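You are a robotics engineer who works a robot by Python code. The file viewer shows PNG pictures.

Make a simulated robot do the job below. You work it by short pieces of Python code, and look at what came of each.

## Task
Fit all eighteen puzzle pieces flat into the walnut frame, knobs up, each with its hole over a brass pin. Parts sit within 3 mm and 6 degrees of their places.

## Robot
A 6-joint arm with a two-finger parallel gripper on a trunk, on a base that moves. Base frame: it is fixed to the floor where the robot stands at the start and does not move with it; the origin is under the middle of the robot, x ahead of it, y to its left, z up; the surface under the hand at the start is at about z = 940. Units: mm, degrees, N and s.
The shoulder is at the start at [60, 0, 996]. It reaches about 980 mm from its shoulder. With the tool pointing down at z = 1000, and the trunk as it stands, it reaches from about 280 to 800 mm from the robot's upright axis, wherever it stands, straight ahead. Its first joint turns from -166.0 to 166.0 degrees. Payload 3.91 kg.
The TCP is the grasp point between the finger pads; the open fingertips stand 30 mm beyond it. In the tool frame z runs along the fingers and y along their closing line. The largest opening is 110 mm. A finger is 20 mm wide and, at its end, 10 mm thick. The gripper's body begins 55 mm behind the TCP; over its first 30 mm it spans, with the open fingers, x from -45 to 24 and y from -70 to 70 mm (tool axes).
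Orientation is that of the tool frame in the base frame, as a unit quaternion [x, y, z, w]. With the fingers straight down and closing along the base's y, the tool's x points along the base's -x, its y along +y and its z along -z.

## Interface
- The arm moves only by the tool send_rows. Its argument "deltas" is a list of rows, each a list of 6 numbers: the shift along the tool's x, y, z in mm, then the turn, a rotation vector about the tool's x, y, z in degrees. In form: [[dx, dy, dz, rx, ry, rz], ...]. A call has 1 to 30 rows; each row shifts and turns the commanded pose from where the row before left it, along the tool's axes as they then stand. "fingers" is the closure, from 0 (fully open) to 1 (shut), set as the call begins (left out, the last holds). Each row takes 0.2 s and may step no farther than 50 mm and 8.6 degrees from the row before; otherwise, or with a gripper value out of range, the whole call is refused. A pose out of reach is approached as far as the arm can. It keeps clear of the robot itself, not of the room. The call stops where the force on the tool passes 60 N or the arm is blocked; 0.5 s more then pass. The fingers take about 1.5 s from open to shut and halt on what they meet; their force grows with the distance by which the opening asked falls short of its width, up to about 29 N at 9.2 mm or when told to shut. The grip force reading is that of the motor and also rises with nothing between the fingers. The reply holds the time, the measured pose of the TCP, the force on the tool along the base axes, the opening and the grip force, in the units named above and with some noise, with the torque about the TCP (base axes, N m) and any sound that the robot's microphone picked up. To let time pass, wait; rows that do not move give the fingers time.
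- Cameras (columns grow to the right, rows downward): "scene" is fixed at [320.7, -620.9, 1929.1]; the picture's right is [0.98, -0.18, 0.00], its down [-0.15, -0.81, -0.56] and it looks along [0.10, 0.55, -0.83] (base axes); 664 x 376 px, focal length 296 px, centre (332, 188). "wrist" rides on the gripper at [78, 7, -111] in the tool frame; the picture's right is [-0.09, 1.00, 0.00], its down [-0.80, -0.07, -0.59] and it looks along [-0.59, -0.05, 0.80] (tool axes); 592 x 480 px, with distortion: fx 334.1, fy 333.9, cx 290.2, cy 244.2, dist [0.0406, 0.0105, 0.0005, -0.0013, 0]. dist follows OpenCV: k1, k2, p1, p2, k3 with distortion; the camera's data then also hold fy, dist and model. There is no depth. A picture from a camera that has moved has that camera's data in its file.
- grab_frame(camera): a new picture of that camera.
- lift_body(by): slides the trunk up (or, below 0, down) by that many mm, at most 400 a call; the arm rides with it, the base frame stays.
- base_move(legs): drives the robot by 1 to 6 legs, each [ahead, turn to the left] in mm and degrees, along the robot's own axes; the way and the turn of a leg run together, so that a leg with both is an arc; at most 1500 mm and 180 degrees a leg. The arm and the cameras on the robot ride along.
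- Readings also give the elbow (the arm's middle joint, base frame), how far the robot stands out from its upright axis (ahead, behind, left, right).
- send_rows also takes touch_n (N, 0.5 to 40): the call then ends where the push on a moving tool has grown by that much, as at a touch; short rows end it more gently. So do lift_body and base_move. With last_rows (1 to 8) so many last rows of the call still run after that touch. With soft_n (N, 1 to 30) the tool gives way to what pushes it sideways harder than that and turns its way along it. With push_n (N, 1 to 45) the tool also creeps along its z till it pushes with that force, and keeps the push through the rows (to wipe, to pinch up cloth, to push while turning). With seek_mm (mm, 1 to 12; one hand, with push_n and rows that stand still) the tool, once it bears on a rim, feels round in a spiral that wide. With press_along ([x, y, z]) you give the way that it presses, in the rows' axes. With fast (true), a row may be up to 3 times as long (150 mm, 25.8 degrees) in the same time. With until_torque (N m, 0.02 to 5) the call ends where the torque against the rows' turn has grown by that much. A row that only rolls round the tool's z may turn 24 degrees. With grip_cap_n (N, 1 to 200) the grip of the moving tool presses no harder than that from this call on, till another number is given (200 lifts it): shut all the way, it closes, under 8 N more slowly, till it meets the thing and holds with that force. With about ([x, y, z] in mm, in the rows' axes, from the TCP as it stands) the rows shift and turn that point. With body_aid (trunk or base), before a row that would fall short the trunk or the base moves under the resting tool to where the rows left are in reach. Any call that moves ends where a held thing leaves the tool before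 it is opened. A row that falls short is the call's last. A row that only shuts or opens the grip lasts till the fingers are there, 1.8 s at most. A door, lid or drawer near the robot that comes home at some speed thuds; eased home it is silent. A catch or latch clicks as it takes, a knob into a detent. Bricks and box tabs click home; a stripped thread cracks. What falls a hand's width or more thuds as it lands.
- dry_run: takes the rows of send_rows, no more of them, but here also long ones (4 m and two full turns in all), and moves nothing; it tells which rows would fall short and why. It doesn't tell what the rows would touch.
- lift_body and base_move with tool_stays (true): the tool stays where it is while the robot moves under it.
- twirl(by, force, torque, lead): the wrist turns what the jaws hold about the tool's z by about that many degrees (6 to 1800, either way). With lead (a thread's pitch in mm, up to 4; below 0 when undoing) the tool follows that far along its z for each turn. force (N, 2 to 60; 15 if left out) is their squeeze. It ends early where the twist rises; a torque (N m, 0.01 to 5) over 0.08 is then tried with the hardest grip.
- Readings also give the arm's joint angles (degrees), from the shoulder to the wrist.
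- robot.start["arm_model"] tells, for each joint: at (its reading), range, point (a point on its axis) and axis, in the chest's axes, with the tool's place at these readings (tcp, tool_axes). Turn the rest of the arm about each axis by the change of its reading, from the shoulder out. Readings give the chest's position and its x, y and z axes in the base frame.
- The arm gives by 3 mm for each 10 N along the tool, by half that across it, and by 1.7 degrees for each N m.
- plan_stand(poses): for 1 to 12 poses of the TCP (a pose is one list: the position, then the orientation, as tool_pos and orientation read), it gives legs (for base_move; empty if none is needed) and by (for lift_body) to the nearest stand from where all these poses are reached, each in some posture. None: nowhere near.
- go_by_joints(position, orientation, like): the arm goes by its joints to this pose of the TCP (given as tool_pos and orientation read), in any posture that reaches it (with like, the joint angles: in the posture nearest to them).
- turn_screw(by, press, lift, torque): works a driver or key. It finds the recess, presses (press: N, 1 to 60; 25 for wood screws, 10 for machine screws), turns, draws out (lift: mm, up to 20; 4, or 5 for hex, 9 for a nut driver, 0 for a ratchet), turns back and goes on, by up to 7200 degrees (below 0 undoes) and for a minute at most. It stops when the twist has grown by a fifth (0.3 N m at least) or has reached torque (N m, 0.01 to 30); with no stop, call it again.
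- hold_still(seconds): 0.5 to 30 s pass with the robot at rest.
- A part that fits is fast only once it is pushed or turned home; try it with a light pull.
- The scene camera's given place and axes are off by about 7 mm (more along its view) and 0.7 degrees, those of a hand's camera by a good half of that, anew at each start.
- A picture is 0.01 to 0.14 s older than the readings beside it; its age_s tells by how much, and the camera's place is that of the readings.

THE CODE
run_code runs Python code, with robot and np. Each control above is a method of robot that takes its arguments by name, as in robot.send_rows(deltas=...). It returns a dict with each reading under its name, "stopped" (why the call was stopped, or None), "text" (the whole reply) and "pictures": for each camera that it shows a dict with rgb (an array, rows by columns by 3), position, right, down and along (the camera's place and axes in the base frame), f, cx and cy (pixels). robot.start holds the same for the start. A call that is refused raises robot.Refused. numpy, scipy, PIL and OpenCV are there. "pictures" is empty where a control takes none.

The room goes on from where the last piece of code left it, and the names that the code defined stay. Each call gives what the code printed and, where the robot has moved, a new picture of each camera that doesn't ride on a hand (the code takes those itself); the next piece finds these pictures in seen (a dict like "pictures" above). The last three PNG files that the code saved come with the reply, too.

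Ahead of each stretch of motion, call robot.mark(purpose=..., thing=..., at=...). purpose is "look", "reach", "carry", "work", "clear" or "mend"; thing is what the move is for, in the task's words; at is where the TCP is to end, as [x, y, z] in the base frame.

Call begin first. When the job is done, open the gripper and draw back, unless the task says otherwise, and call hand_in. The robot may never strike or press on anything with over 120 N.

Request:
begin()

```text
The code runs in /workdir/runs/start0.
clock: 0.0
tool_pos: [365.4, 154.8, 1274.3]
orientation: [0.0, 1.0, 0.0, 0.0]
force: [-0.1, 0.2, 0.1]
ft_torque: [-0.04, 0.0, 0.01]
grip_width: 109.8
finger_force: 0.0
joint angles: [-27.0, -8.2, 0.0, 91.3, 0.0, 97.0, 27.0]
elbow: [43.7, -10.3, 1397.4]
trunk travel left (down, up): [-421.0, 189.0]
robot x, y, heading: [-0.2, 2.2, 0.0]
stands out: [418.0, 260.0, 263.0, 263.0]
chest position: [0.4, 1.2, 994.9]
chest axes: [[1.0, 0.0, 0.0], [0.0, 1.0, 0.0], [0.0, 0.0, 1.0]]
at 0 s; pictures: scene
```

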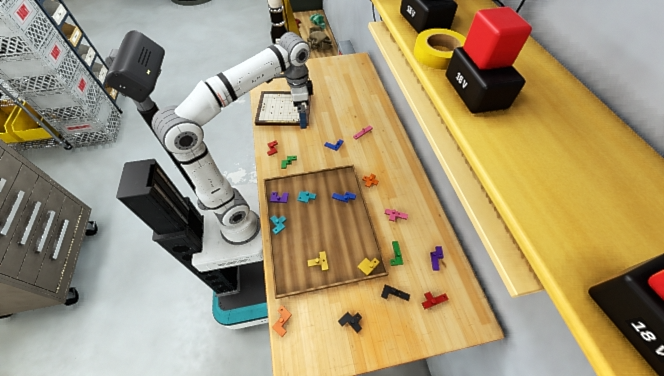

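```python
import cv2, json
from PIL import Image
print({k:v for k,v in robot.start.items() if k not in('pictures',)})
s=robot.grab_frame(camera='scene'); w=robot.grab_frame(camera='wrist')
S0=s['pictures']['scene']; W0=w['pictures']['wrist']
print({k:v for k,v in S0.items() if k!='rgb'}); print({k:v for k,v in W0.items() if k!='rgb'})
Image.fromarray(S0['rgb']).crop((230,40,520,376)).resize((1160,1344),Image.LANCZOS).save('s.png')
Image.fromarray(W0['rgb']).resize((1184,960),Image.LANCZOS).save('w.png')
```

```text
{'stopped': None, 'text': 'clock: 0.0\ntool_pos: [365.4, 154.8, 1274.3]\norientation: [0.0, 1.0, 0.0, 0.0]\nforce: [-0.1, 0.2, 0.1]\nft_torque: [-0.04, 0.0, 0.01]\ngrip_width: 109.8\nfinger_force: 0.0\njoint angles: [-27.0, -8.2, 0.0, 91.3, 0.0, 97.0, 27.0]\nelbow: [43.7, -10.3, 1397.4]\ntrunk travel left (down, up): [-421.0, 189.0]\nrobot x, y, heading: [-0.2, 2.2, 0.0]\nstands out: [418.0, 260.0, 263.0, 263.0]\nchest position: [0.4, 1.2, 994.9]\nchest axes: [[1.0, 0.0, 0.0], [0.0, 1.0, 0.0], [0.0, 0.0, 1.0]]', 'clock': 0.0, 'tool_pos': [365.4, 154.8, 1274.3], 'orientation': [0.0, 1.0, 0.0, 0.0], 'force': [-0.1, 0.2, 0.1], 'ft_torque': [-0.04, 0.0, 0.01], 'grip_width': 109.8, 'finger_force': 0.0, 'joint angles': [-27.0, -8.2, 0.0, 91.3, 0.0, 97.0, 27.0], 'elbow': [43.7, -10.3, 1397.4], 'trunk travel left (down, up)': [-421.0, 189.0], 'robot x, y, heading': [-0.2, 2.2, 0.0], 'stands out': [418.0, 260.0, 263.0, 263.0], 'chest position': [0.4, 1.2, 994.9], 'chest axes': [[1.0, 0.0, 0.0], [0.0, 1.0, 0.0], [0.0, 0.0, 1.0]], 'arm_model': {'at': [-26.96, -8.23, 0.0, 91.25, 0.0, 96.97, 26.97], 'range': [[-164.0, 164.0], [-84.0, 118.0], [0.0, 0.0], [2.0, 147.0], [-164.0, 164.0], [-115.0, 115.0], [-172.0, 172.0]], 'point': [[60.0, 0.0, -159.8], [60.0, 0.0, 0.2], [44.7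, -7.8, 118.9], [42.3, -9.0, 401.4], [143.0, 42.2, 453.4], [365.6, 155.4, 483.9], [365.6, 155.4, 413.9]], 'axis': [[0.0, 0.0, -1.0], [-0.4533, 0.8914, 0.0], [0.0, 0.0, 0.0], [-0.4533, 0.8914, 0.0], [0.8848, 0.4499, 0.1215], [-0.4533, 0.8914, 0.0], [0.0001, 0.0001, -1.0]], 'slides': [False, False, False, False, False, False, False], 'tcp': [365.6, 155.4, 278.9], 'tool_axes': [[-1.0, 0.0002, -0.0001], [0.0002, 1.0, 0.0001], [0.0001, 0.0001, -1.0]]}}
{'position': array([ 320.7, -620.9, 1929.1]), 'right': array([ 0.9829, -0.1839,  0.    ]), 'down': array([-0.1519, -0.8119, -0.5637]), 'along': array([ 0.1037,  0.5541, -0.826 ]), 'f': 296.0, 'cx': 332.0, 'cy': 188.0, 'age_s': 0.08}
{'position': array([ 288. ,  162.2, 1384.5]), 'right': array([0.0867, 0.9962, 0.0012]), 'down': array([ 0.801 , -0.0704,  0.5944]), 'along': array([ 0.5923, -0.0505, -0.8042]), 'f': 334.1, 'cx': 290.2, 'cy': 244.2, 'fy': 333.9, 'dist': array([ 0.0406,  0.0105,  0.0005, -0.0013,  0.    ]), 'model': 'radial', 'age_s': 0.029}
at 0 s; pictures: s.png, w.png
```

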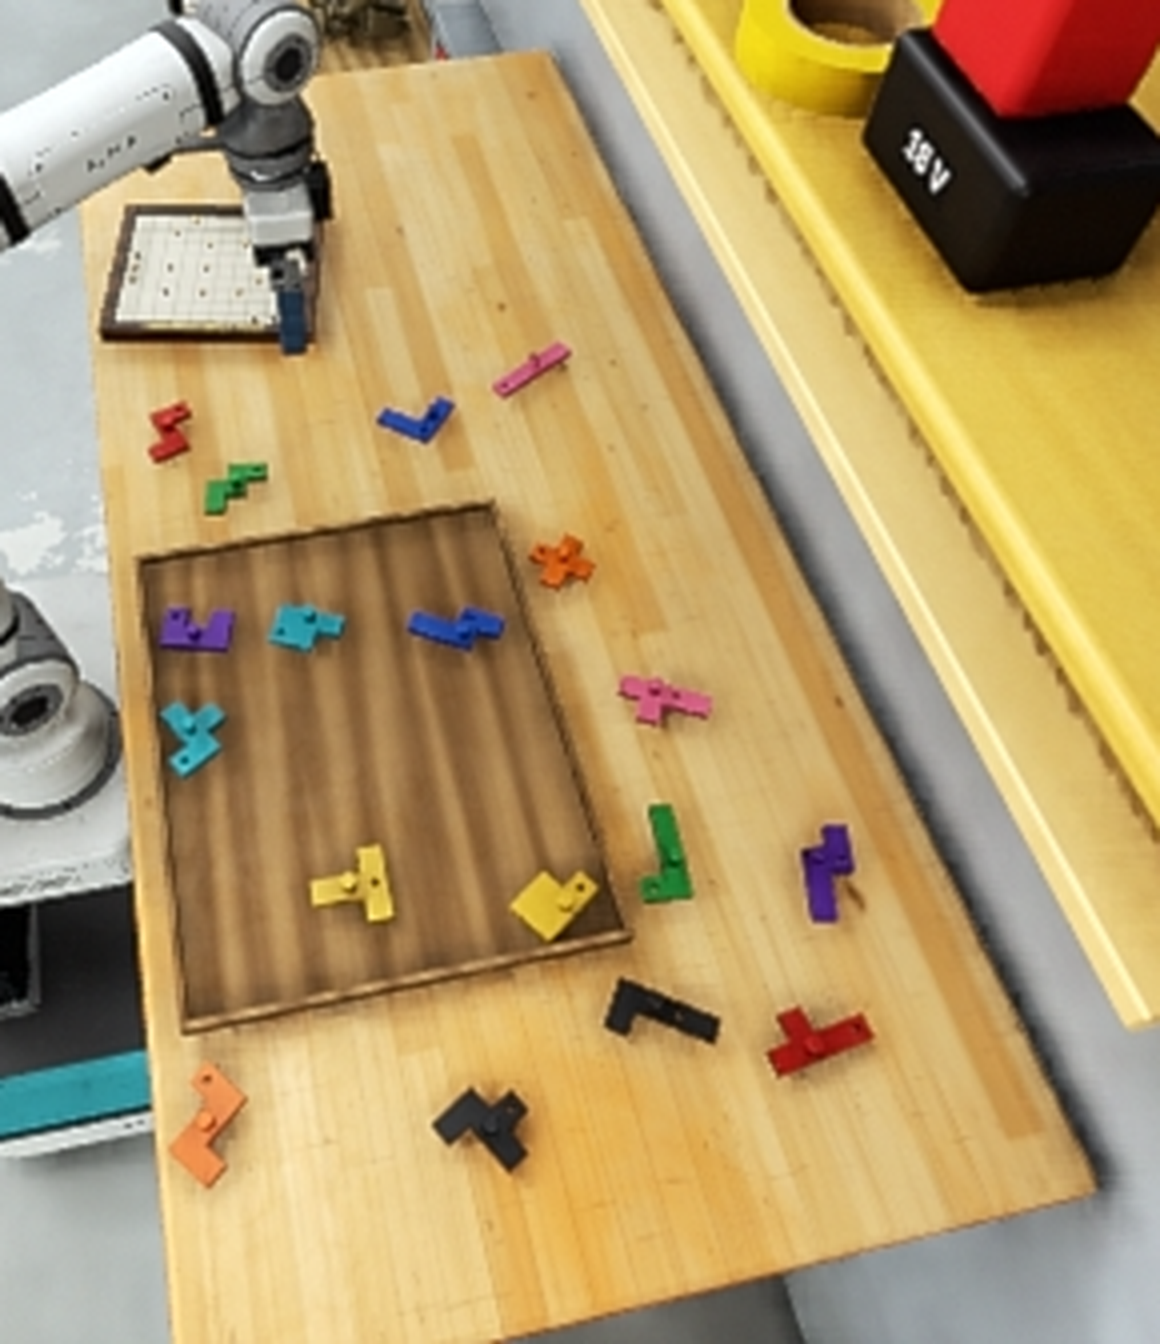

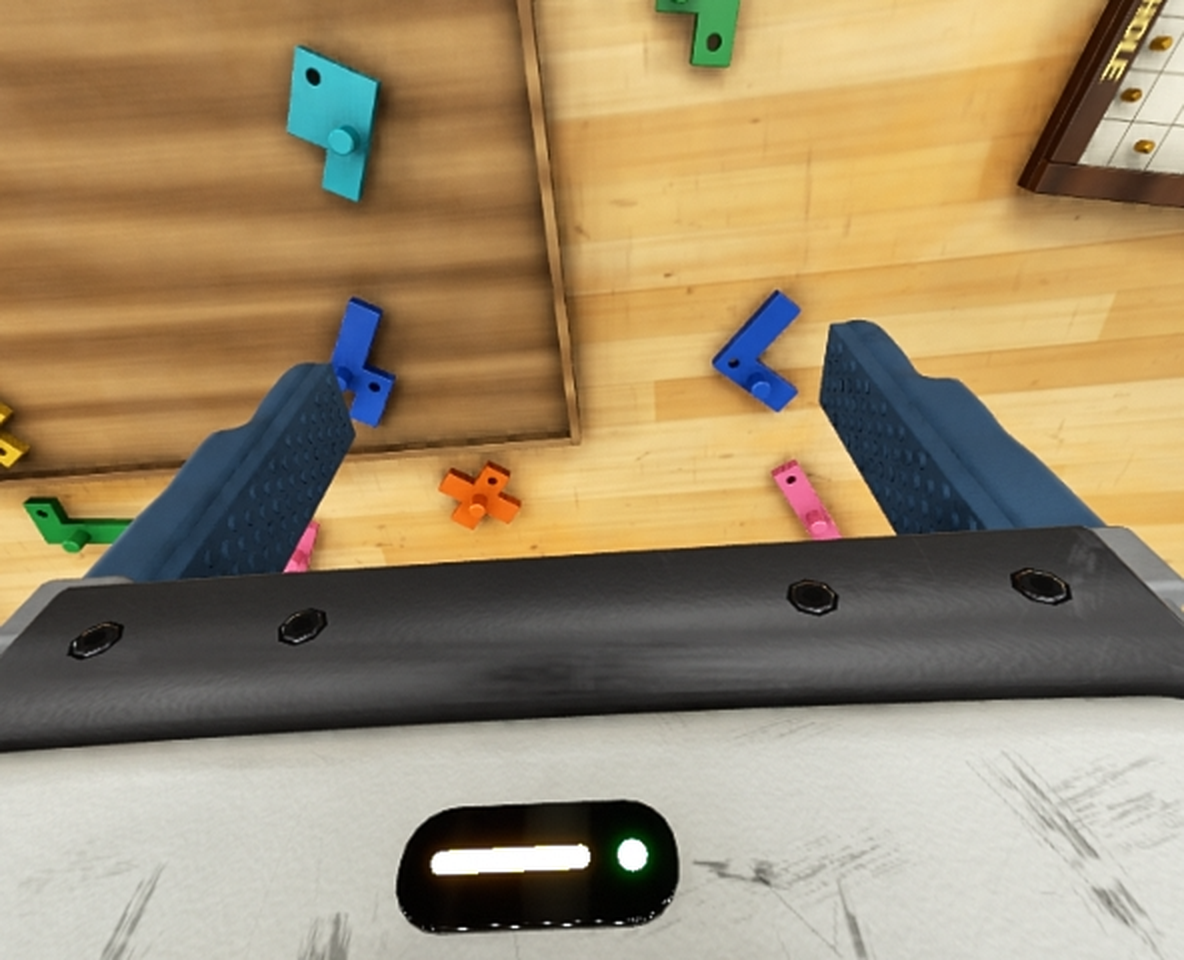

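```python
from scipy.spatial.transform import Rotation as Rot
def camR(c):
    R=np.array([c['right'],c['down'],c['along']],float)
    u,s,vt=np.linalg.svd(R); return u@vt
def proj(c,P):
    P=np.asarray(P,float); q=(P-c['position'])@camR(c).T
    x=q[...,0]/q[...,2]; y=q[...,1]/q[...,2]
    if 'dist' in c and c['dist'] is not None:
        k1,k2,p1,p2,k3=c['dist']; r2=x*x+y*y; f=1+k1*r2+k2*r2**2+k3*r2**3
        x,y=x*f+2*p1*x*y+p2*(r2+2*x*x), y*f+p1*(r2+2*y*y)+2*p2*x*y
    return np.stack([c['f']*x+c['cx'],c.get('fy',c['f'])*y+c['cy']],-1)
def ray(c,uv):
    uv=np.asarray(uv,float).reshape(-1,2)
    K=np.array([[c['f'],0,c['cx']],[0,c.get('fy',c['f']),c['cy']],[0,0,1]])
    d=np.array(c.get('dist',np.zeros(5)),float)
    n=cv2.undistortPoints(uv.reshape(-1,1,2),K,d).reshape(-1,2)
    return np.c_[n,np.ones(len(n))]@camR(c)
def back(c,uv,z):
    d=ray(c,uv); t=(z-c['position'][2])/d[:,2]; return c['position']+d*t[:,None]
def ortho(c,x0,x1,y0,y1,z,s=1.0,img=None):
    # image: right = +x, up = +y
    xs=np.arange(x0,x1,1/s); ys=np.arange(y1,y0,-1/s)
    X,Y=np.meshgrid(xs,ys); uv=proj(c,np.stack([X,Y,np.full_like(X,z)],-1)).astype(np.float32)
    return cv2.remap(c['rgb'] if img is None else img,uv[...,0],uv[...,1],cv2.INTER_CUBIC)
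def grab(cam='wrist',n=1):
    ps=[robot.grab_frame(camera=cam) for _ in range(n)]
    c=dict(ps[-1]['pictures'][cam]); c['rgb']=np.mean([p['pictures'][cam]['rgb'] for p in ps],0).round().astype(np.uint8)
    c['rd']={k:v for k,v in ps[-1].items() if k not in('pictures',)}
    return c
S0=grab('scene',12); print(S0['rd'])
o=ortho(S0,100,950,-600,800,946,1.0)
o=np.ascontiguousarray(o)
for x in range(100,950,100):
    cv2.line(o,(x-100,0),(x-100,12),(0,0,0),1); cv2.putText(o,str(x),(x-100,24),0,0.4,(0,0,0))
for y in range(-600,800,100):
    cv2.line(o,(0,800-y),(12,800-y),(0,0,0),1); cv2.putText(o,str(y),(14,800-y),0,0.4,(0,0,0))
Image.fromarray(o).save('o.png')
Image.fromarray(S0['rgb']).crop((245,80,325,135)).resize((1280,880),Image.BICUBIC).save('s.png')
```

```text
{'stopped': None, 'text': 'taken', 'taken': ''}
at 0 s; pictures: o.png, s.png
```

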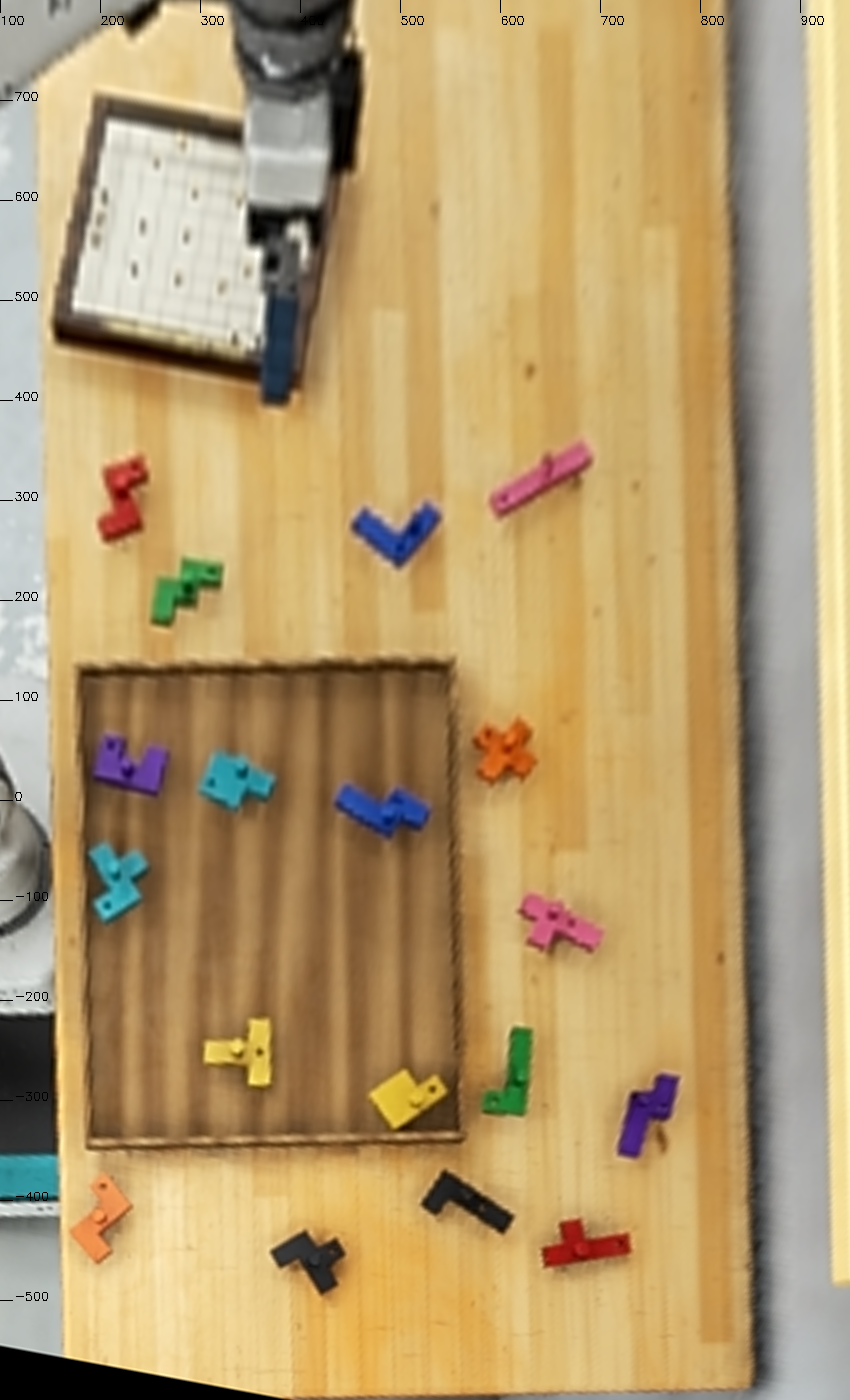

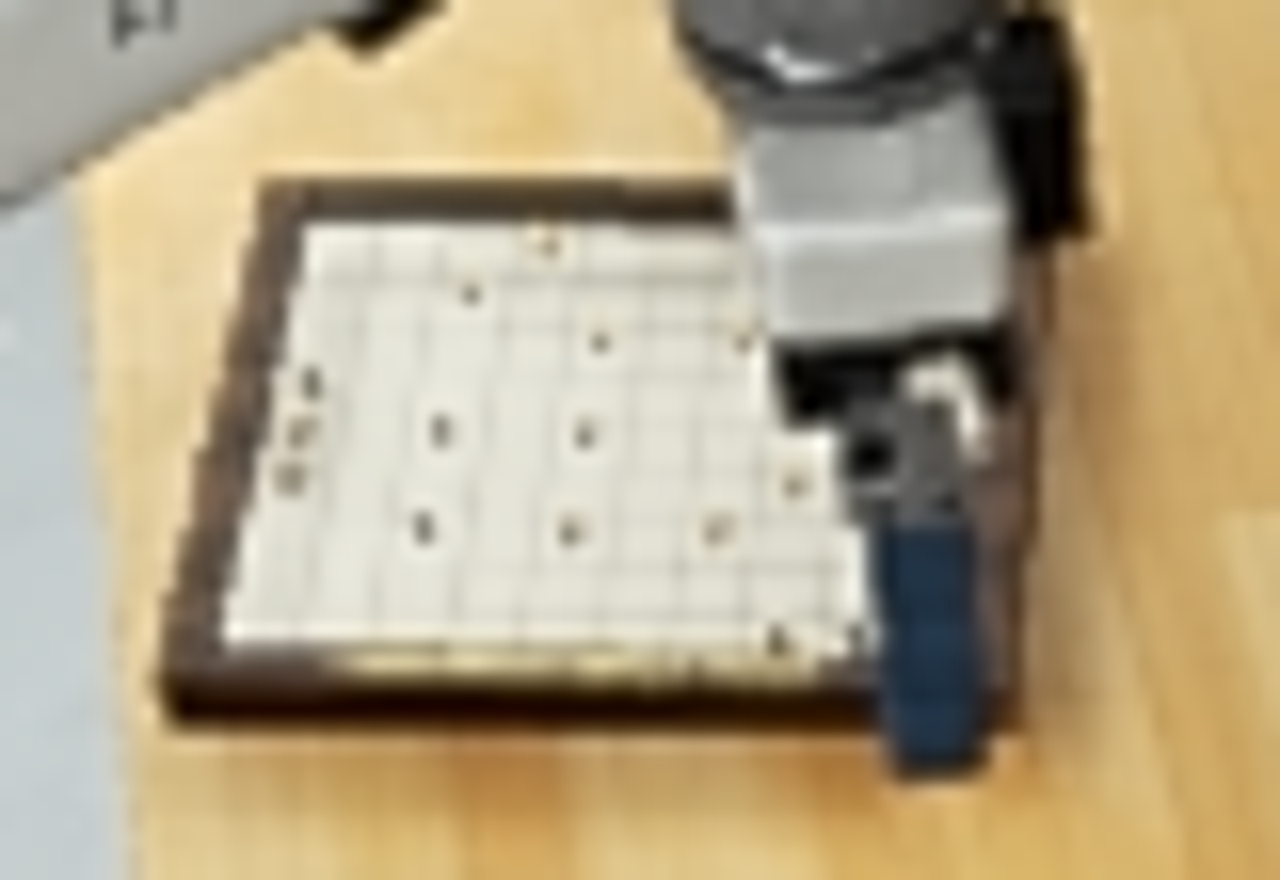

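```python
S0=grab('scene',30); W0=grab('wrist',6)
approx={'redZ':(222,302),'greenW':(285,210),'blueV':(497,267),'pinkI':(640,322),'orangeX':(604,50),'purpleU':(230,33),'tealP':(335,20),'blueN':(482,-10),'tealF':(217,-82),'pinkY':(658,-122),'yellowT':(340,-252),'yellowP':(507,-298),'greenL':(610,-272),'purpleN':(748,-315),'orangeZ':(200,-418),'blackF':(408,-462),'blackL':(567,-402),'redY':(685,-445)}
tiles=[]
for k,(x,y) in approx.items():
    g=S0['rgb']
    if 'black' in k or 'purple' in k: g=(255*(g/255.)**0.55).astype(np.uint8)
    o=np.ascontiguousarray(ortho(S0,x-64,x+64,y-64,y+64,946,2.5,img=g)); cv2.putText(o,k,(4,14),0,0.5,(0,0,0)); tiles.append(o)
Image.fromarray(np.vstack([np.hstack(tiles[i*3:i*3+3]) for i in range(3)])).save('a.png')
Image.fromarray(np.vstack([np.hstack(tiles[i*3:i*3+3]) for i in range(3,6)])).save('b.png')
Image.fromarray(ortho(W0,250,750,-330,520,946,1.6)).save('c.png')
```

```text
at 0 s; pictures: a.png, b.png, c.png
```

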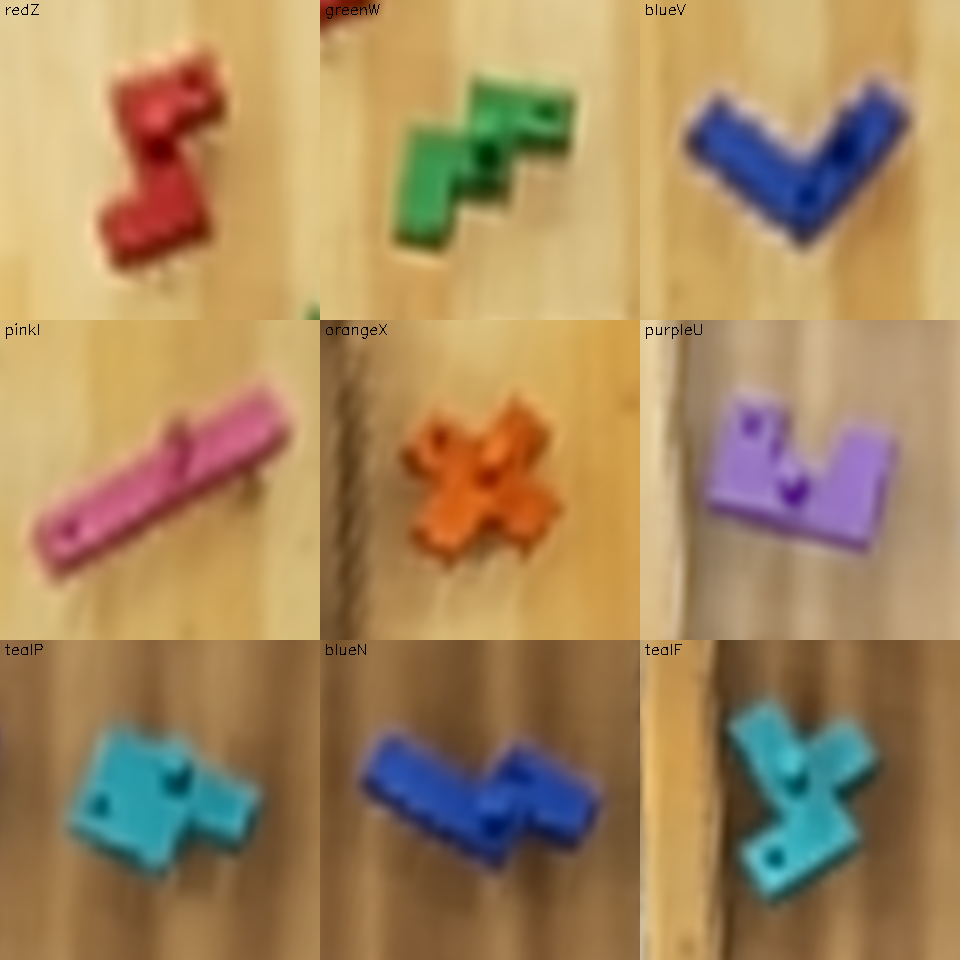

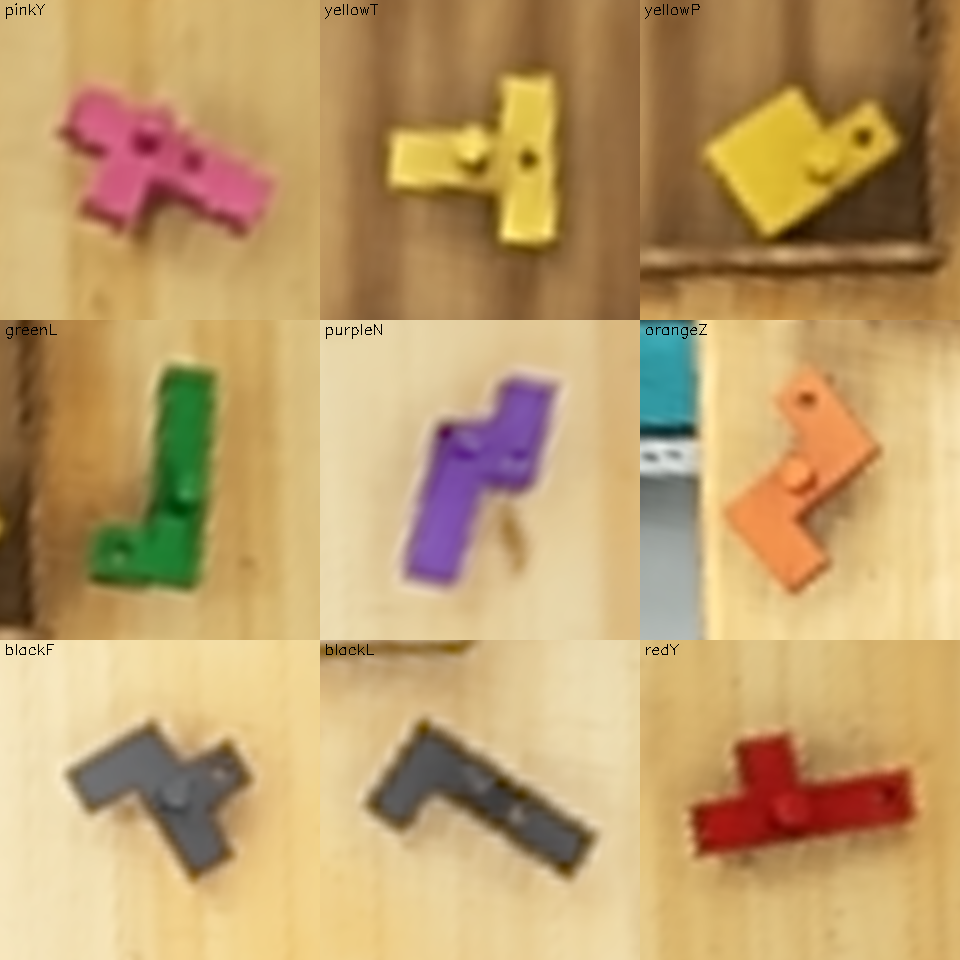

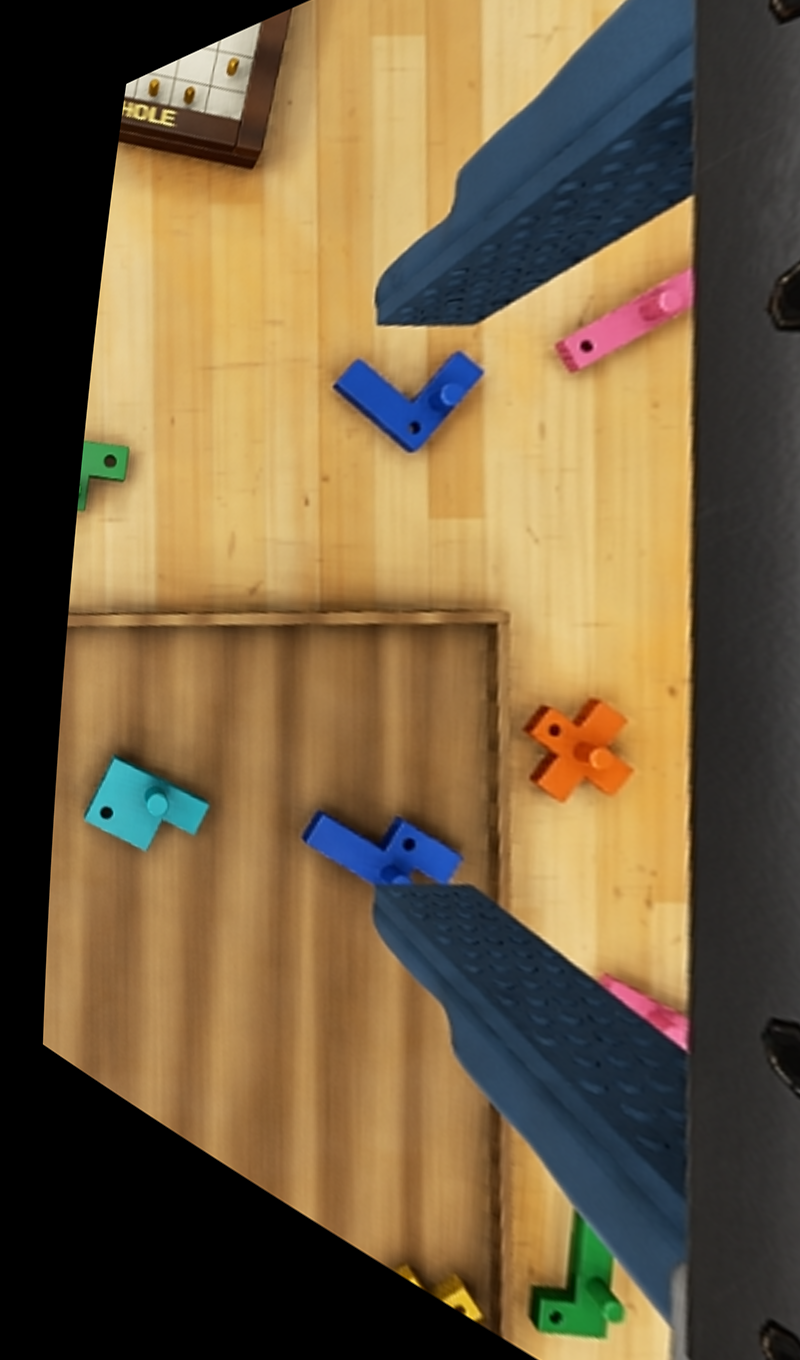

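```python
# cells with knob at (0,0); hole is the last
PC={'redZ':(19,[(0,0),(0,1),(0,-1),(-1,-1),(1,1)]),
'greenW':(-9,[(0,0),(0,1),(-1,0),(-1,-1),(1,1)]),
'blueV':(50,[(0,0),(1,0),(-1,1),(-1,2),(-1,0)]),
'pinkI':(31,[(0,0),(1,0),(2,0),(-1,0),(-2,0)]),
'orangeX':(52,[(0,0),(1,0),(-1,0),(0,-1),(0,1)]),
'purpleU':(-14,[(0,0),(-1,0),(1,0),(1,1),(-1,1)]),
'tealP':(-25,[(0,0),(1,0),(-1,0),(0,-1),(-1,-1)]),
'blueN':(-32,[(0,0),(-1,0),(-2,0),(1,1),(0,1)]),
'tealF':(35,[(0,0),(0,1),(1,0),(0,-1),(-1,-1)]),
'pinkY':(-25,[(0,0),(-1,0),(2,0),(0,-1),(1,0)]),
'yellowT':(0,[(0,0),(-1,0),(1,1),(1,-1),(1,0)]),
'yellowP':(37,[(0,0),(-1,0),(0,1),(-1,1),(1,0)]),
'greenL':(-4,[(0,0),(0,1),(0,2),(0,-1),(-1,-1)]),
'purpleN':(-17,[(0,0),(0,-1),(0,-2),(1,1),(1,0)]),
'orangeZ':(40,[(0,0),(1,0),(-1,0),(-1,-1),(1,1)]),
'blackF':(33,[(0,0),(0,-1),(0,1),(-1,1),(1,0)]),
'blackL':(-34,[(0,0),(2,0),(-1,0),(-1,-1),(1,0)]),
'redY':(10,[(0,0),(-1,0),(1,0),(0,1),(2,0)])}
names=list(PC)
def rotc(c,k):
    for _ in range(k%4): c=[(-y,x) for x,y in c]
    return c
def canon(c):
    o=[]
    for k in range(4):
        r=rotc(c,k); mx=min(x for x,y in r); my=min(y for x,y in r); o.append(tuple(sorted((x-mx,y-my) for x,y in r)))
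    return min(o)
print(len({canon(PC[n][1]) for n in names}))
pins_rc=[(0,3),(1,2),(2,4),(2,6),(3,0),(4,0),(4,2),(4,4),(5,0),(5,7),(6,2),(6,4),(6,6),(7,9),(8,7),(8,8)]
pins={(c,8-r) for r,c in pins_rc}
unk={(c,8-r) for r in range(0,5) for c in range(7,10)}|{(9,3),(9,2),(8,3),(6,8),(6,7)}
def solve(pins,unk,maxn=50):
    Y={}
    for n in names:
        for k in range(4):
            r=rotc(PC[n][1],k)
            for i in range(10):
                for j in range(9):
                    cs=[(x+i,y+j) for x,y in r]
                    if not all(0<=x<10 and 0<=y<9 for x,y in cs): continue
                    if any(c in pins for c in cs[:-1]): continue
                    if cs[-1] in pins or cs[-1] in unk: Y[(n,k,i,j)]=cs+[n]
    X={c:set() for c in [(i,j) for i in range(10) for j in range(9)]+names}
    for r,cs in Y.items():
        for c in cs: X[c].add(r)
    out=[]
    def rec(sol):
        if len(out)>=maxn: return
        if not X: out.append(list(sol)); return
        c=min(X,key=lambda c:len(X[c]))
        for r in list(X[c]):
            sol.append(r); cols=[]
            for j in Y[r]:
                for i in X[j]:
                    for k in Y[i]:
                        if k!=j: X[k].remove(i)
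                cols.append(X.pop(j))
            rec(sol)
            for j in reversed(Y[r]):
                X[j]=cols.pop()
                for i in X[j]:
                    for k in Y[i]:
                        if k!=j: X[k].add(i)
            sol.pop()
    rec([]); return out,Y
sols,Y=solve(pins,unk); print(len(sols))
def show(sol):
    g={}
    for r in sol:
        for m,c in enumerate(Y[r][:5]): g[c]=r[0][:3]+r[0][-1]+('K' if m==0 else 'o' if m==4 else ' ')
    for j in range(8,-1,-1): print(' '.join(g[(i,j)] for i in range(10)))
    print()
for s_ in sols[:4]: show(s_)
```

```text
18
4
purN  purN  purNK redYo redY  redYK redY  oraXo blaL  blaL 
yelP  yelP  purNo purN  bluN  redY  oraX  oraXK oraX  blaLK
yelPK yelP  greW  teaF  bluNo bluNK purUo oraX  purU  blaLo
yelPo greWK greW  teaFK teaF  bluN  purU  purUK purU  blaL 
greWo greW  teaFo teaF  blaFo bluN  yelT  teaP  teaPK teaP 
bluVo bluV  bluV  blaF  blaFK blaF  yelTK teaPo teaP  pinY 
bluVK redZ  redZo blaF  oraZo yelT  yelTo yelT  pinY  pinYK
bluV  redZK oraZ  oraZK oraZ  greL  greL  greLK greL  pinYo
redZ  redZ  oraZ  pinI  pinI  pinIK pinI  pinIo greLo pinY 

purN  purN  purNK redYo redY  redYK redY  oraX  blaL  blaL 
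yelP  yelP  purNo purN  bluN  redY  oraXo oraXK oraX  blaLK
yelPK yelP  greW  teaF  bluNo bluNK purUo oraX  purU  blaLo
yelPo greWK greW  teaFK teaF  bluN  purU  purUK purU  blaL 
greWo greW  teaFo teaF  blaFo bluN  yelT  teaP  teaPK teaP 
bluVo bluV  bluV  blaF  blaFK blaF  yelTK teaPo teaP  pinY 
bluVK redZ  redZo blaF  oraZo yelT  yelTo yelT  pinY  pinYK
bluV  redZK oraZ  oraZK oraZ  greL  greL  greLK greL  pinYo
redZ  redZ  oraZ  pinI  pinI  pinIK pinI  pinIo greLo pinY 

purN  purN  purNK redYo redY  redYK redY  oraX  blaL  blaL 
yelP  yelP  purNo purN  bluN  redY  oraX  oraXK oraXo blaLK
yelPK yelP  greW  teaF  bluNo bluNK purUo oraX  purU  blaLo
yelPo greWK greW  teaFK teaF  bluN  purU  purUK purU  blaL 
greWo greW  teaFo teaF  blaFo bluN  yelT  teaP  teaPK teaP 
bluVo bluV  bluV  blaF  blaFK blaF  yelTK teaPo teaP  pinY 
bluVK redZ  redZo blaF  oraZo yelT  yelTo yelT  pinY  pinYK
bluV  redZK oraZ  oraZK oraZ  greL  greL  greLK greL  pinYo
redZ  redZ  oraZ  pinI  pinI  pinIK pinI  pinIo greLo pinY 

purN  purN  purNK redYo redY  redYK redY  oraX  blaL  blaL 
yelP  yelP  purNo purN  bluN  redY  oraX  oraXK oraX  blaLK
yelPK yelP  greW  teaF  bluNo bluNK purUo oraXo purU  blaLo
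yelPo greWK greW  teaFK teaF  bluN  purU  purUK purU  blaL 
greWo greW  teaFo teaF  blaFo bluN  yelT  teaP  teaPK teaP 
bluVo bluV  bluV  blaF  blaFK blaF  yelTK teaPo teaP  pinY 
bluVK redZ  redZo blaF  oraZo yelT  yelTo yelT  pinY  pinYK
bluV  redZK oraZ  oraZK oraZ  greL  greL  greLK greL  pinYo
redZ  redZ  oraZ  pinI  pinI  pinIK pinI  pinIo greLo pinY
at 0 s; pictures: none, as the robot has not moved
```

```python
print([m for m in dir(robot) if not m.startswith('_')])
R0=np.diag([-1.,1,-1])
def Rz(a): return Rot.from_euler('z',a,degrees=True).as_matrix()
def Rt(yaw,lean=0): return Rz(yaw)@Rot.from_euler('y',-lean,degrees=True).as_matrix()@R0
print(Rt(0,20)[:,2])
cmdp=np.array(robot.start['tool_pos']); cmdR=R0.copy()
def rowto(p0,Ra,p1,Rb): return list(map(float,np.r_[Ra.T@(np.array(p1)-p0),Rot.from_matrix(Ra.T@Rb).as_rotvec(degrees=True)]))
def dry(wps):
    p,R=cmdp,cmdR; rows=[]
    for q,Q in wps: rows.append(rowto(p,R,q,Q)); p,R=np.array(q,float),Q
    return robot.dry_run(deltas=rows)['text']
for n,xy,yaw,lean in [('U',(227,30),0,0),('U',(227,30),90,0),('U',(227,30),0,-15),('tF',(215,-75),0,0),('tF',(215,-75),70,0),('oZ',(198,-418),-60,0),('rY',(680,-448),-35,0),('rY',(680,-448),-35,15),('pN',(740,-310),-25,0),('pN',(740,-310),-25,20),('pI',(645,325),30,0),('fr',(420,640),60,0)]:
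    print(n,yaw,lean,dry([((*xy,1060),Rt(yaw,lean)),((*xy,982),Rt(yaw,lean))]))
```

```text
['Refused', 'start']
[ 0.34202014  0.         -0.93969262]
U 0 0 would fall short: row 1, 2 (row 1: the arm would meet the robot's body; short by 69.0 mm and 0.0 degrees; no clear posture reaches the last pose from here; it does with the base -100.0 mm ahead and 0.0 to the left; it does with the tool turned by [-21.0, 21.0, 0.0] degrees about the base axes; with body_aid the robot looks for a place from which the rows are in reach)
U 90 0 would fall short: row 1, 2 (row 1: the arm would meet the robot's body; short by 65.0 mm and 20.0 degrees; no clear posture reaches the last pose from here; it does with the base -100.0 mm ahead and 0.0 to the left; it does with the tool turned by [-21.0, 21.0, 0.0] degrees about the base axes; with body_aid the robot looks for a place from which the rows are in reach)
U 0 -15 would fall short: row 2 (row 2: joint 3 at its end (1 is at the shoulder); short by 8.0 mm and 0.0 degrees; the last pose is in reach with the trunk moved by -50.0 mm; with body_aid the robot looks for a place from which the rows are in reach)
tF 0 0 would fall short: row 1, 2 (row 1: the arm would meet the robot's body; short by 143.0 mm and 0.0 degrees; no clear posture reaches the last pose from here; it does with the base -100.0 mm ahead and 0.0 to the left; it does with the tool turned by [0.0, 30.0, 0.0] degrees about the base axes; with body_aid the robot looks for a place from which the rows are in reach)
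tF 70 0 would fall short: row 1, 2 (row 1: the arm would meet the robot's body; short by 144.0 mm and 29.0 degrees; no clear posture reaches the last pose from here; it does with the base -100.0 mm ahead and 0.0 to the left; it does with the tool turned by [-13.0, 27.0, 0.0] degrees about the base axes; with body_aid the robot looks for a place from which the rows are in reach)
oZ -60 0 would fall short: row 1, 2 (row 1: the arm would meet the robot's body; short by 290.0 mm and 27.0 degrees; another posture of the arm reaches the last pose; with body_aid the robot looks for a place from which the rows are in reach)
rY -35 0 would fall short: row 1, 2 (row 1: the arm is stretched; short by 56.0 mm and 2.0 degrees; the last pose is in reach with the trunk moved by 100.0 mm; with body_aid the robot looks for a place from which the rows are in reach)
rY -35 15 every row is in reach
pN -25 0 would fall short: row 1, 2 (row 1: the arm is stretched; short by 30.0 mm and 1.0 degrees; another posture of the arm reaches the last pose; with body_aid the robot looks for a place from which the rows are in reach)
pN -25 20 every row is in reach
pI 30 0 every row is in reach
fr 60 0 would fall short: row 1 (row 1: the arm is stretched; short by 11.0 mm and 1.0 degrees; another posture of the arm reaches the last pose; with body_aid the robot looks for a place from which the rows are in reach)
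at 0 s; pictures: scene
```

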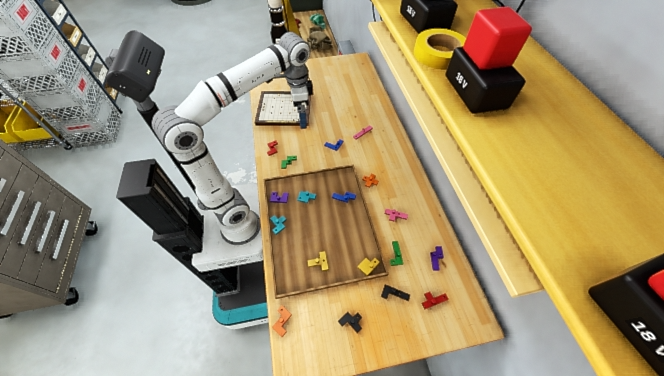

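```python
from scipy.spatial.transform import Slerp
from scipy.ndimage import gaussian_filter1d, map_coordinates
from scipy.optimize import least_squares
import pickle
SOL={r[0]:r[1:] for r in sols[0]}
LOG=[]; last=robot.start
def brief(r): print('t',r['clock'],'pos',r['tool_pos'],'F',r['force'],'T',r['ft_torque'],'w',r['grip_width'],r['finger_force'],'q',r['joint angles'],'stop',r['stopped'],[l for l in r['text'].split('\n') if 'sound' in l or 'heard' in l])
def send(poses,**kw):
    global cmdp,cmdR,last
    p,R=cmdp,cmdR; rows=[]
    for q,Q in poses: rows.append(rowto(p,R,q,Q)); p,R=np.array(q,float),Q
    r=robot.send_rows(deltas=rows,**kw); cmdp,cmdR=p,R; last=r; brief(r)
    print('   err',np.round(np.array(r['tool_pos'])-cmdp,2),np.round(Rot.from_matrix(Rot.from_quat(r['orientation']).as_matrix()@cmdR.T).as_rotvec(degrees=True),2))
    return r
def ease(n,ramp=2.5):
    t=np.arange(n)+.5; v=np.minimum(1,np.minimum(t,n-t)/ramp); return np.cumsum(v)/v.sum()
def line(p1,R1,step=45,astep=8,ramp=2.5):
    p1=np.array(p1,float); rv=Rot.from_matrix(R1@cmdR.T).as_rotvec(degrees=True)
    for n in range(1,60):
        s=ease(n,ramp); m=np.diff(np.r_[0,s]).max()
        if m*np.linalg.norm(p1-cmdp)<=step and m*np.linalg.norm(rv)<=astep: break
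    return [(cmdp+(p1-cmdp)*u,Rot.from_rotvec(rv*u,degrees=True).as_matrix()@cmdR) for u in s]
def shot(tag,n=6):
    ps=[robot.grab_frame(camera='wrist')['pictures']['wrist'] for _ in range(n+1)][1:]
    c=dict(ps[-1]); c['rgb']=np.mean([p['rgb'] for p in ps],0).round().astype(np.uint8)
    c['pstd']=np.std([p['position'] for p in ps],0)
    for k in('position','right','down','along'): c[k]=np.mean([p[k] for p in ps],0)
    c.update(tag=tag,tp=np.array(last['tool_pos']),tq=np.array(last['orientation']),w=last['grip_width'],cmdp=cmdp.copy(),cmdR=cmdR.copy())
    LOG.append(c); pickle.dump(LOG,open('log.pkl','wb')); return c
def sv(c,f='w.png',s=2): Image.fromarray(c['rgb']).resize((592*s,480*s),Image.BICUBIC).save(f)
c0=shot('start'); print(c0['pstd'],c0['position'])
robot.mark(purpose='reach',thing='green W puzzle piece',at=[287,208,985])
r=send(line((320,186,1150),Rt(-18))); print(r['text']); print(r['pictures'].keys())
c1=shot('W_mid'); sv(c1,'a.png')
r=send(line((287,208,1040),Rt(-31)),fingers=1-34/110)
c2=shot('W_hover'); sv(c2,'b.png')
```

```text
[0.00000000e+00 2.84217094e-14 0.00000000e+00] [ 288.   162.2 1384.5]
t 1.7 pos [318.1, 187.4, 1150.2] F [-0.4, 0.1, -0.2] T [-0.01, 0.04, 0.01] w 109.8 0.1 q [-35.9, -12.7, 0.0, 114.6, -0.2, 78.2, 53.9] stop None []
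   err [-1.9  1.4  0.2] [-0.23  0.04  0.17]
clock: 1.7
tool_pos: [318.1, 187.4, 1150.2]
orientation: [0.155, 0.988, -0.002, 0.0]
force: [-0.4, 0.1, -0.2]
ft_torque: [-0.01, 0.04, 0.01]
grip_width: 109.8
finger_force: 0.1
joint angles: [-35.9, -12.7, 0.0, 114.6, -0.2, 78.2, 53.9]
elbow: [16.1, -29.8, 1394.2]
joints allow a turn about the tool's z of: [110.0, -220.0]
trunk travel left (down, up): [-421.0, 189.0]
robot x, y, heading: [-0.2, 2.2, 0.0]
stands out: [372.0, 260.0, 263.0, 263.0]
chest position: [0.3, 1.2, 994.9]
chest axes: [[1.0, 0.0, 0.0001], [0.0, 1.0, 0.0], [-0.0001, 0.0, 1.0]]
dict_keys([])
t 3.0 pos [286.2, 205.8, 1039.6] F [0.9, 1.2, 0.6] T [0.02, 0.02, 0.0] w 34.4 0.1 q [-42.5, -10.4, 0.0, 130.1, -0.1, 60.1, 73.3] stop None []
   err [-0.8 -2.2 -0.4] [ 0.05 -0.25  0.26]
at 3 s; pictures: scene, a.png, b.png
```

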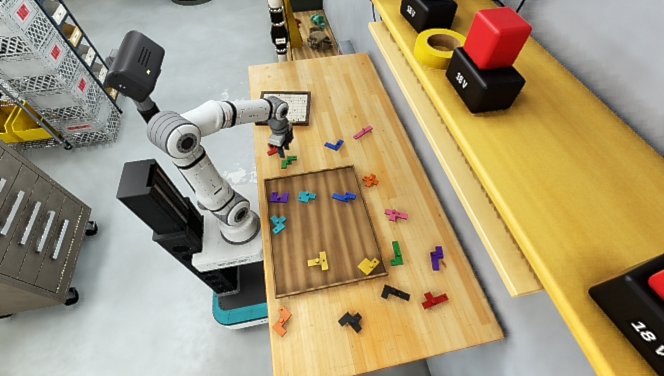

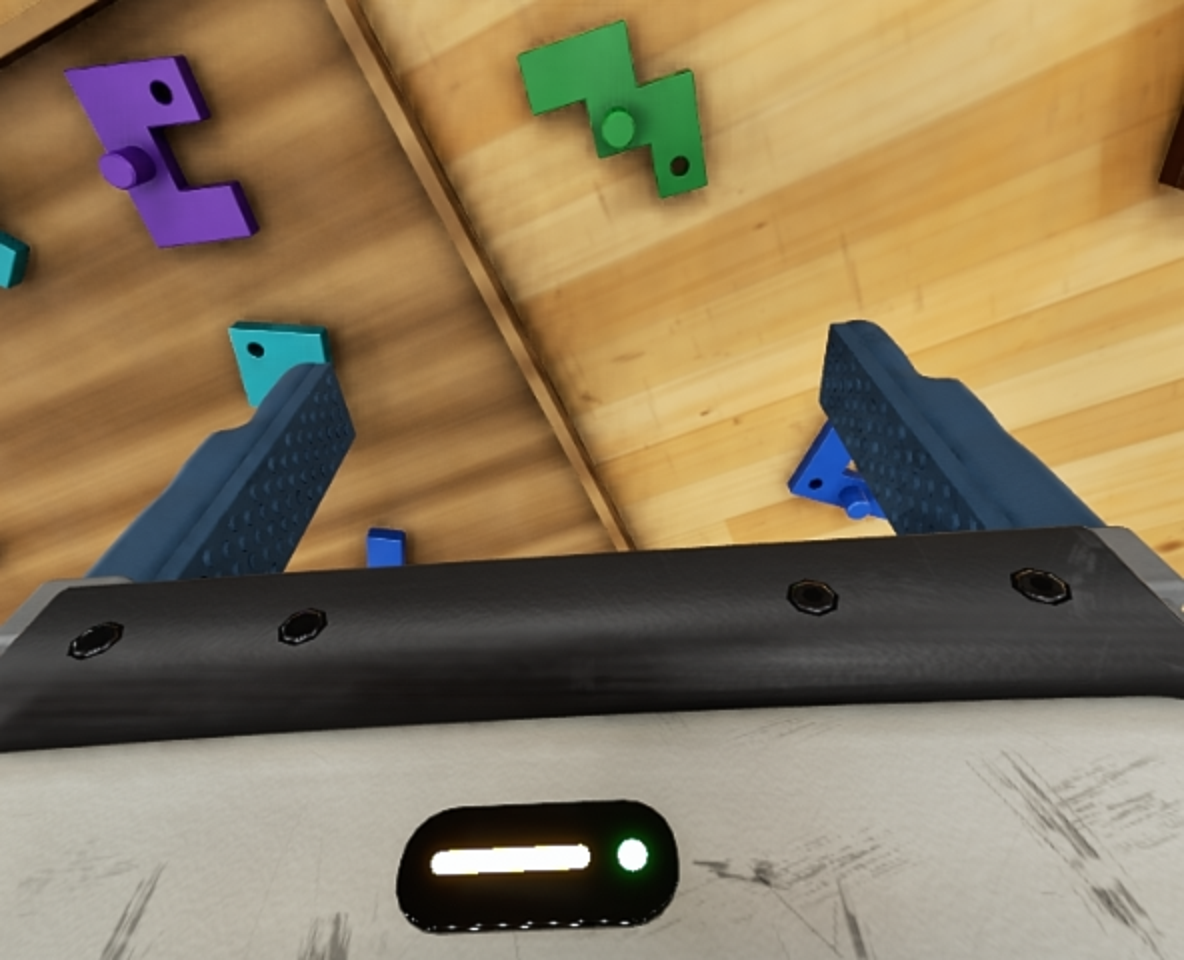

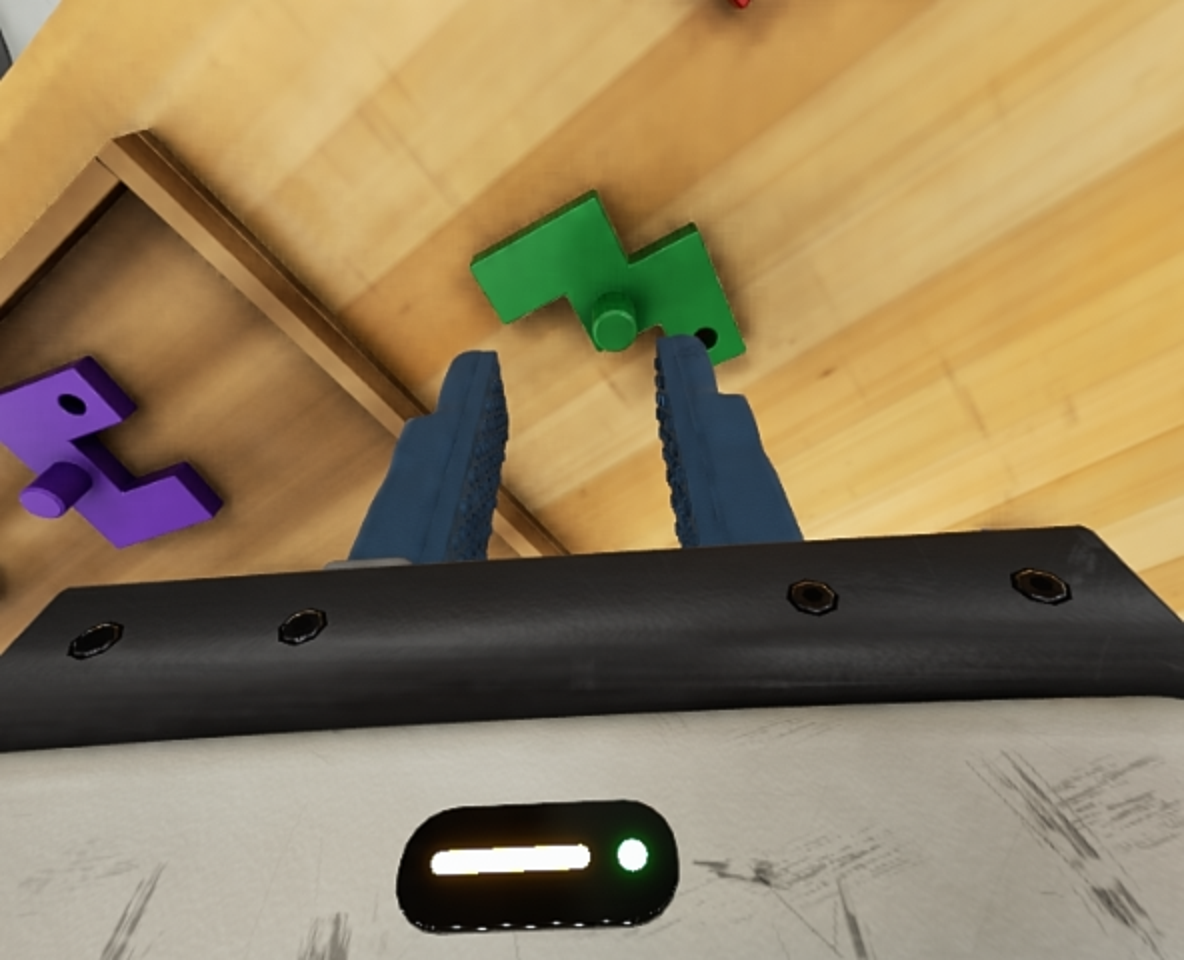

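```python
for c in LOG:
    R=Rot.from_quat(c['tq']).as_matrix()
    print(c['tag'],c['position'],c['pstd'],np.round(R.T@(c['position']-c['tp']),2)); print(np.round(camR(c)@R,4))
a=robot.grab_frame(camera='wrist')['pictures']['wrist']; b=robot.grab_frame(camera='wrist')['pictures']['wrist']
print(a['position'],a['along'],c2['along'],np.std(a['rgb'].astype(float)-b['rgb']))
c2b=shot('W_hover2'); print(np.abs(c2b['rgb'].astype(float)-c2['rgb']).mean())
def crop(c,box,s=6,f=None):
    im=Image.fromarray(c['rgb']).crop(box); im=im.resize((im.width*s,im.height*s),Image.BICUBIC)
    if f: im.save(f)
    return im
crop(c2b,(200,80,390,230),7,'a.png'); crop(c2b,(0,165,130,285),8,'b.png')
S1=grab('scene',20)
Image.fromarray(ortho(S1,140,480,400,720,946,3)).save('c.png')
```

```text
start [ 288.   162.2 1384.5] [0.00000000e+00 2.84217094e-14 0.00000000e+00] [  77.4    7.4 -110.2]
[[-0.0867  0.9962 -0.0012]
 [-0.8011 -0.0704 -0.5944]
 [-0.5923 -0.0505  0.8041]]
W_mid [ 246.   217.8 1260.1] [0.00000000e+00 2.84217094e-14 2.27373675e-13] [  77.88    6.43 -109.97]
[[-0.0888  0.996  -0.0025]
 [-0.7988 -0.0727 -0.5972]
 [-0.595  -0.051   0.8021]]
W_hover [ 221.8  251.7 1150.1] [2.84217094e-14 2.84217094e-14 2.27373675e-13] [  78.45    6.86 -110.74]
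[[-8.930e-02  9.960e-01  7.000e-04]
 [-8.005e-01 -7.130e-02 -5.950e-01]
 [-5.926e-01 -5.370e-02  8.037e-01]]
[ 221.8  251.7 1150.1] [ 0.4854 -0.3484 -0.8019] [ 0.4854 -0.3484 -0.8019] 1.5071181967859915
2.3391903622372374
at 3 s; pictures: a.png, b.png, c.png
```

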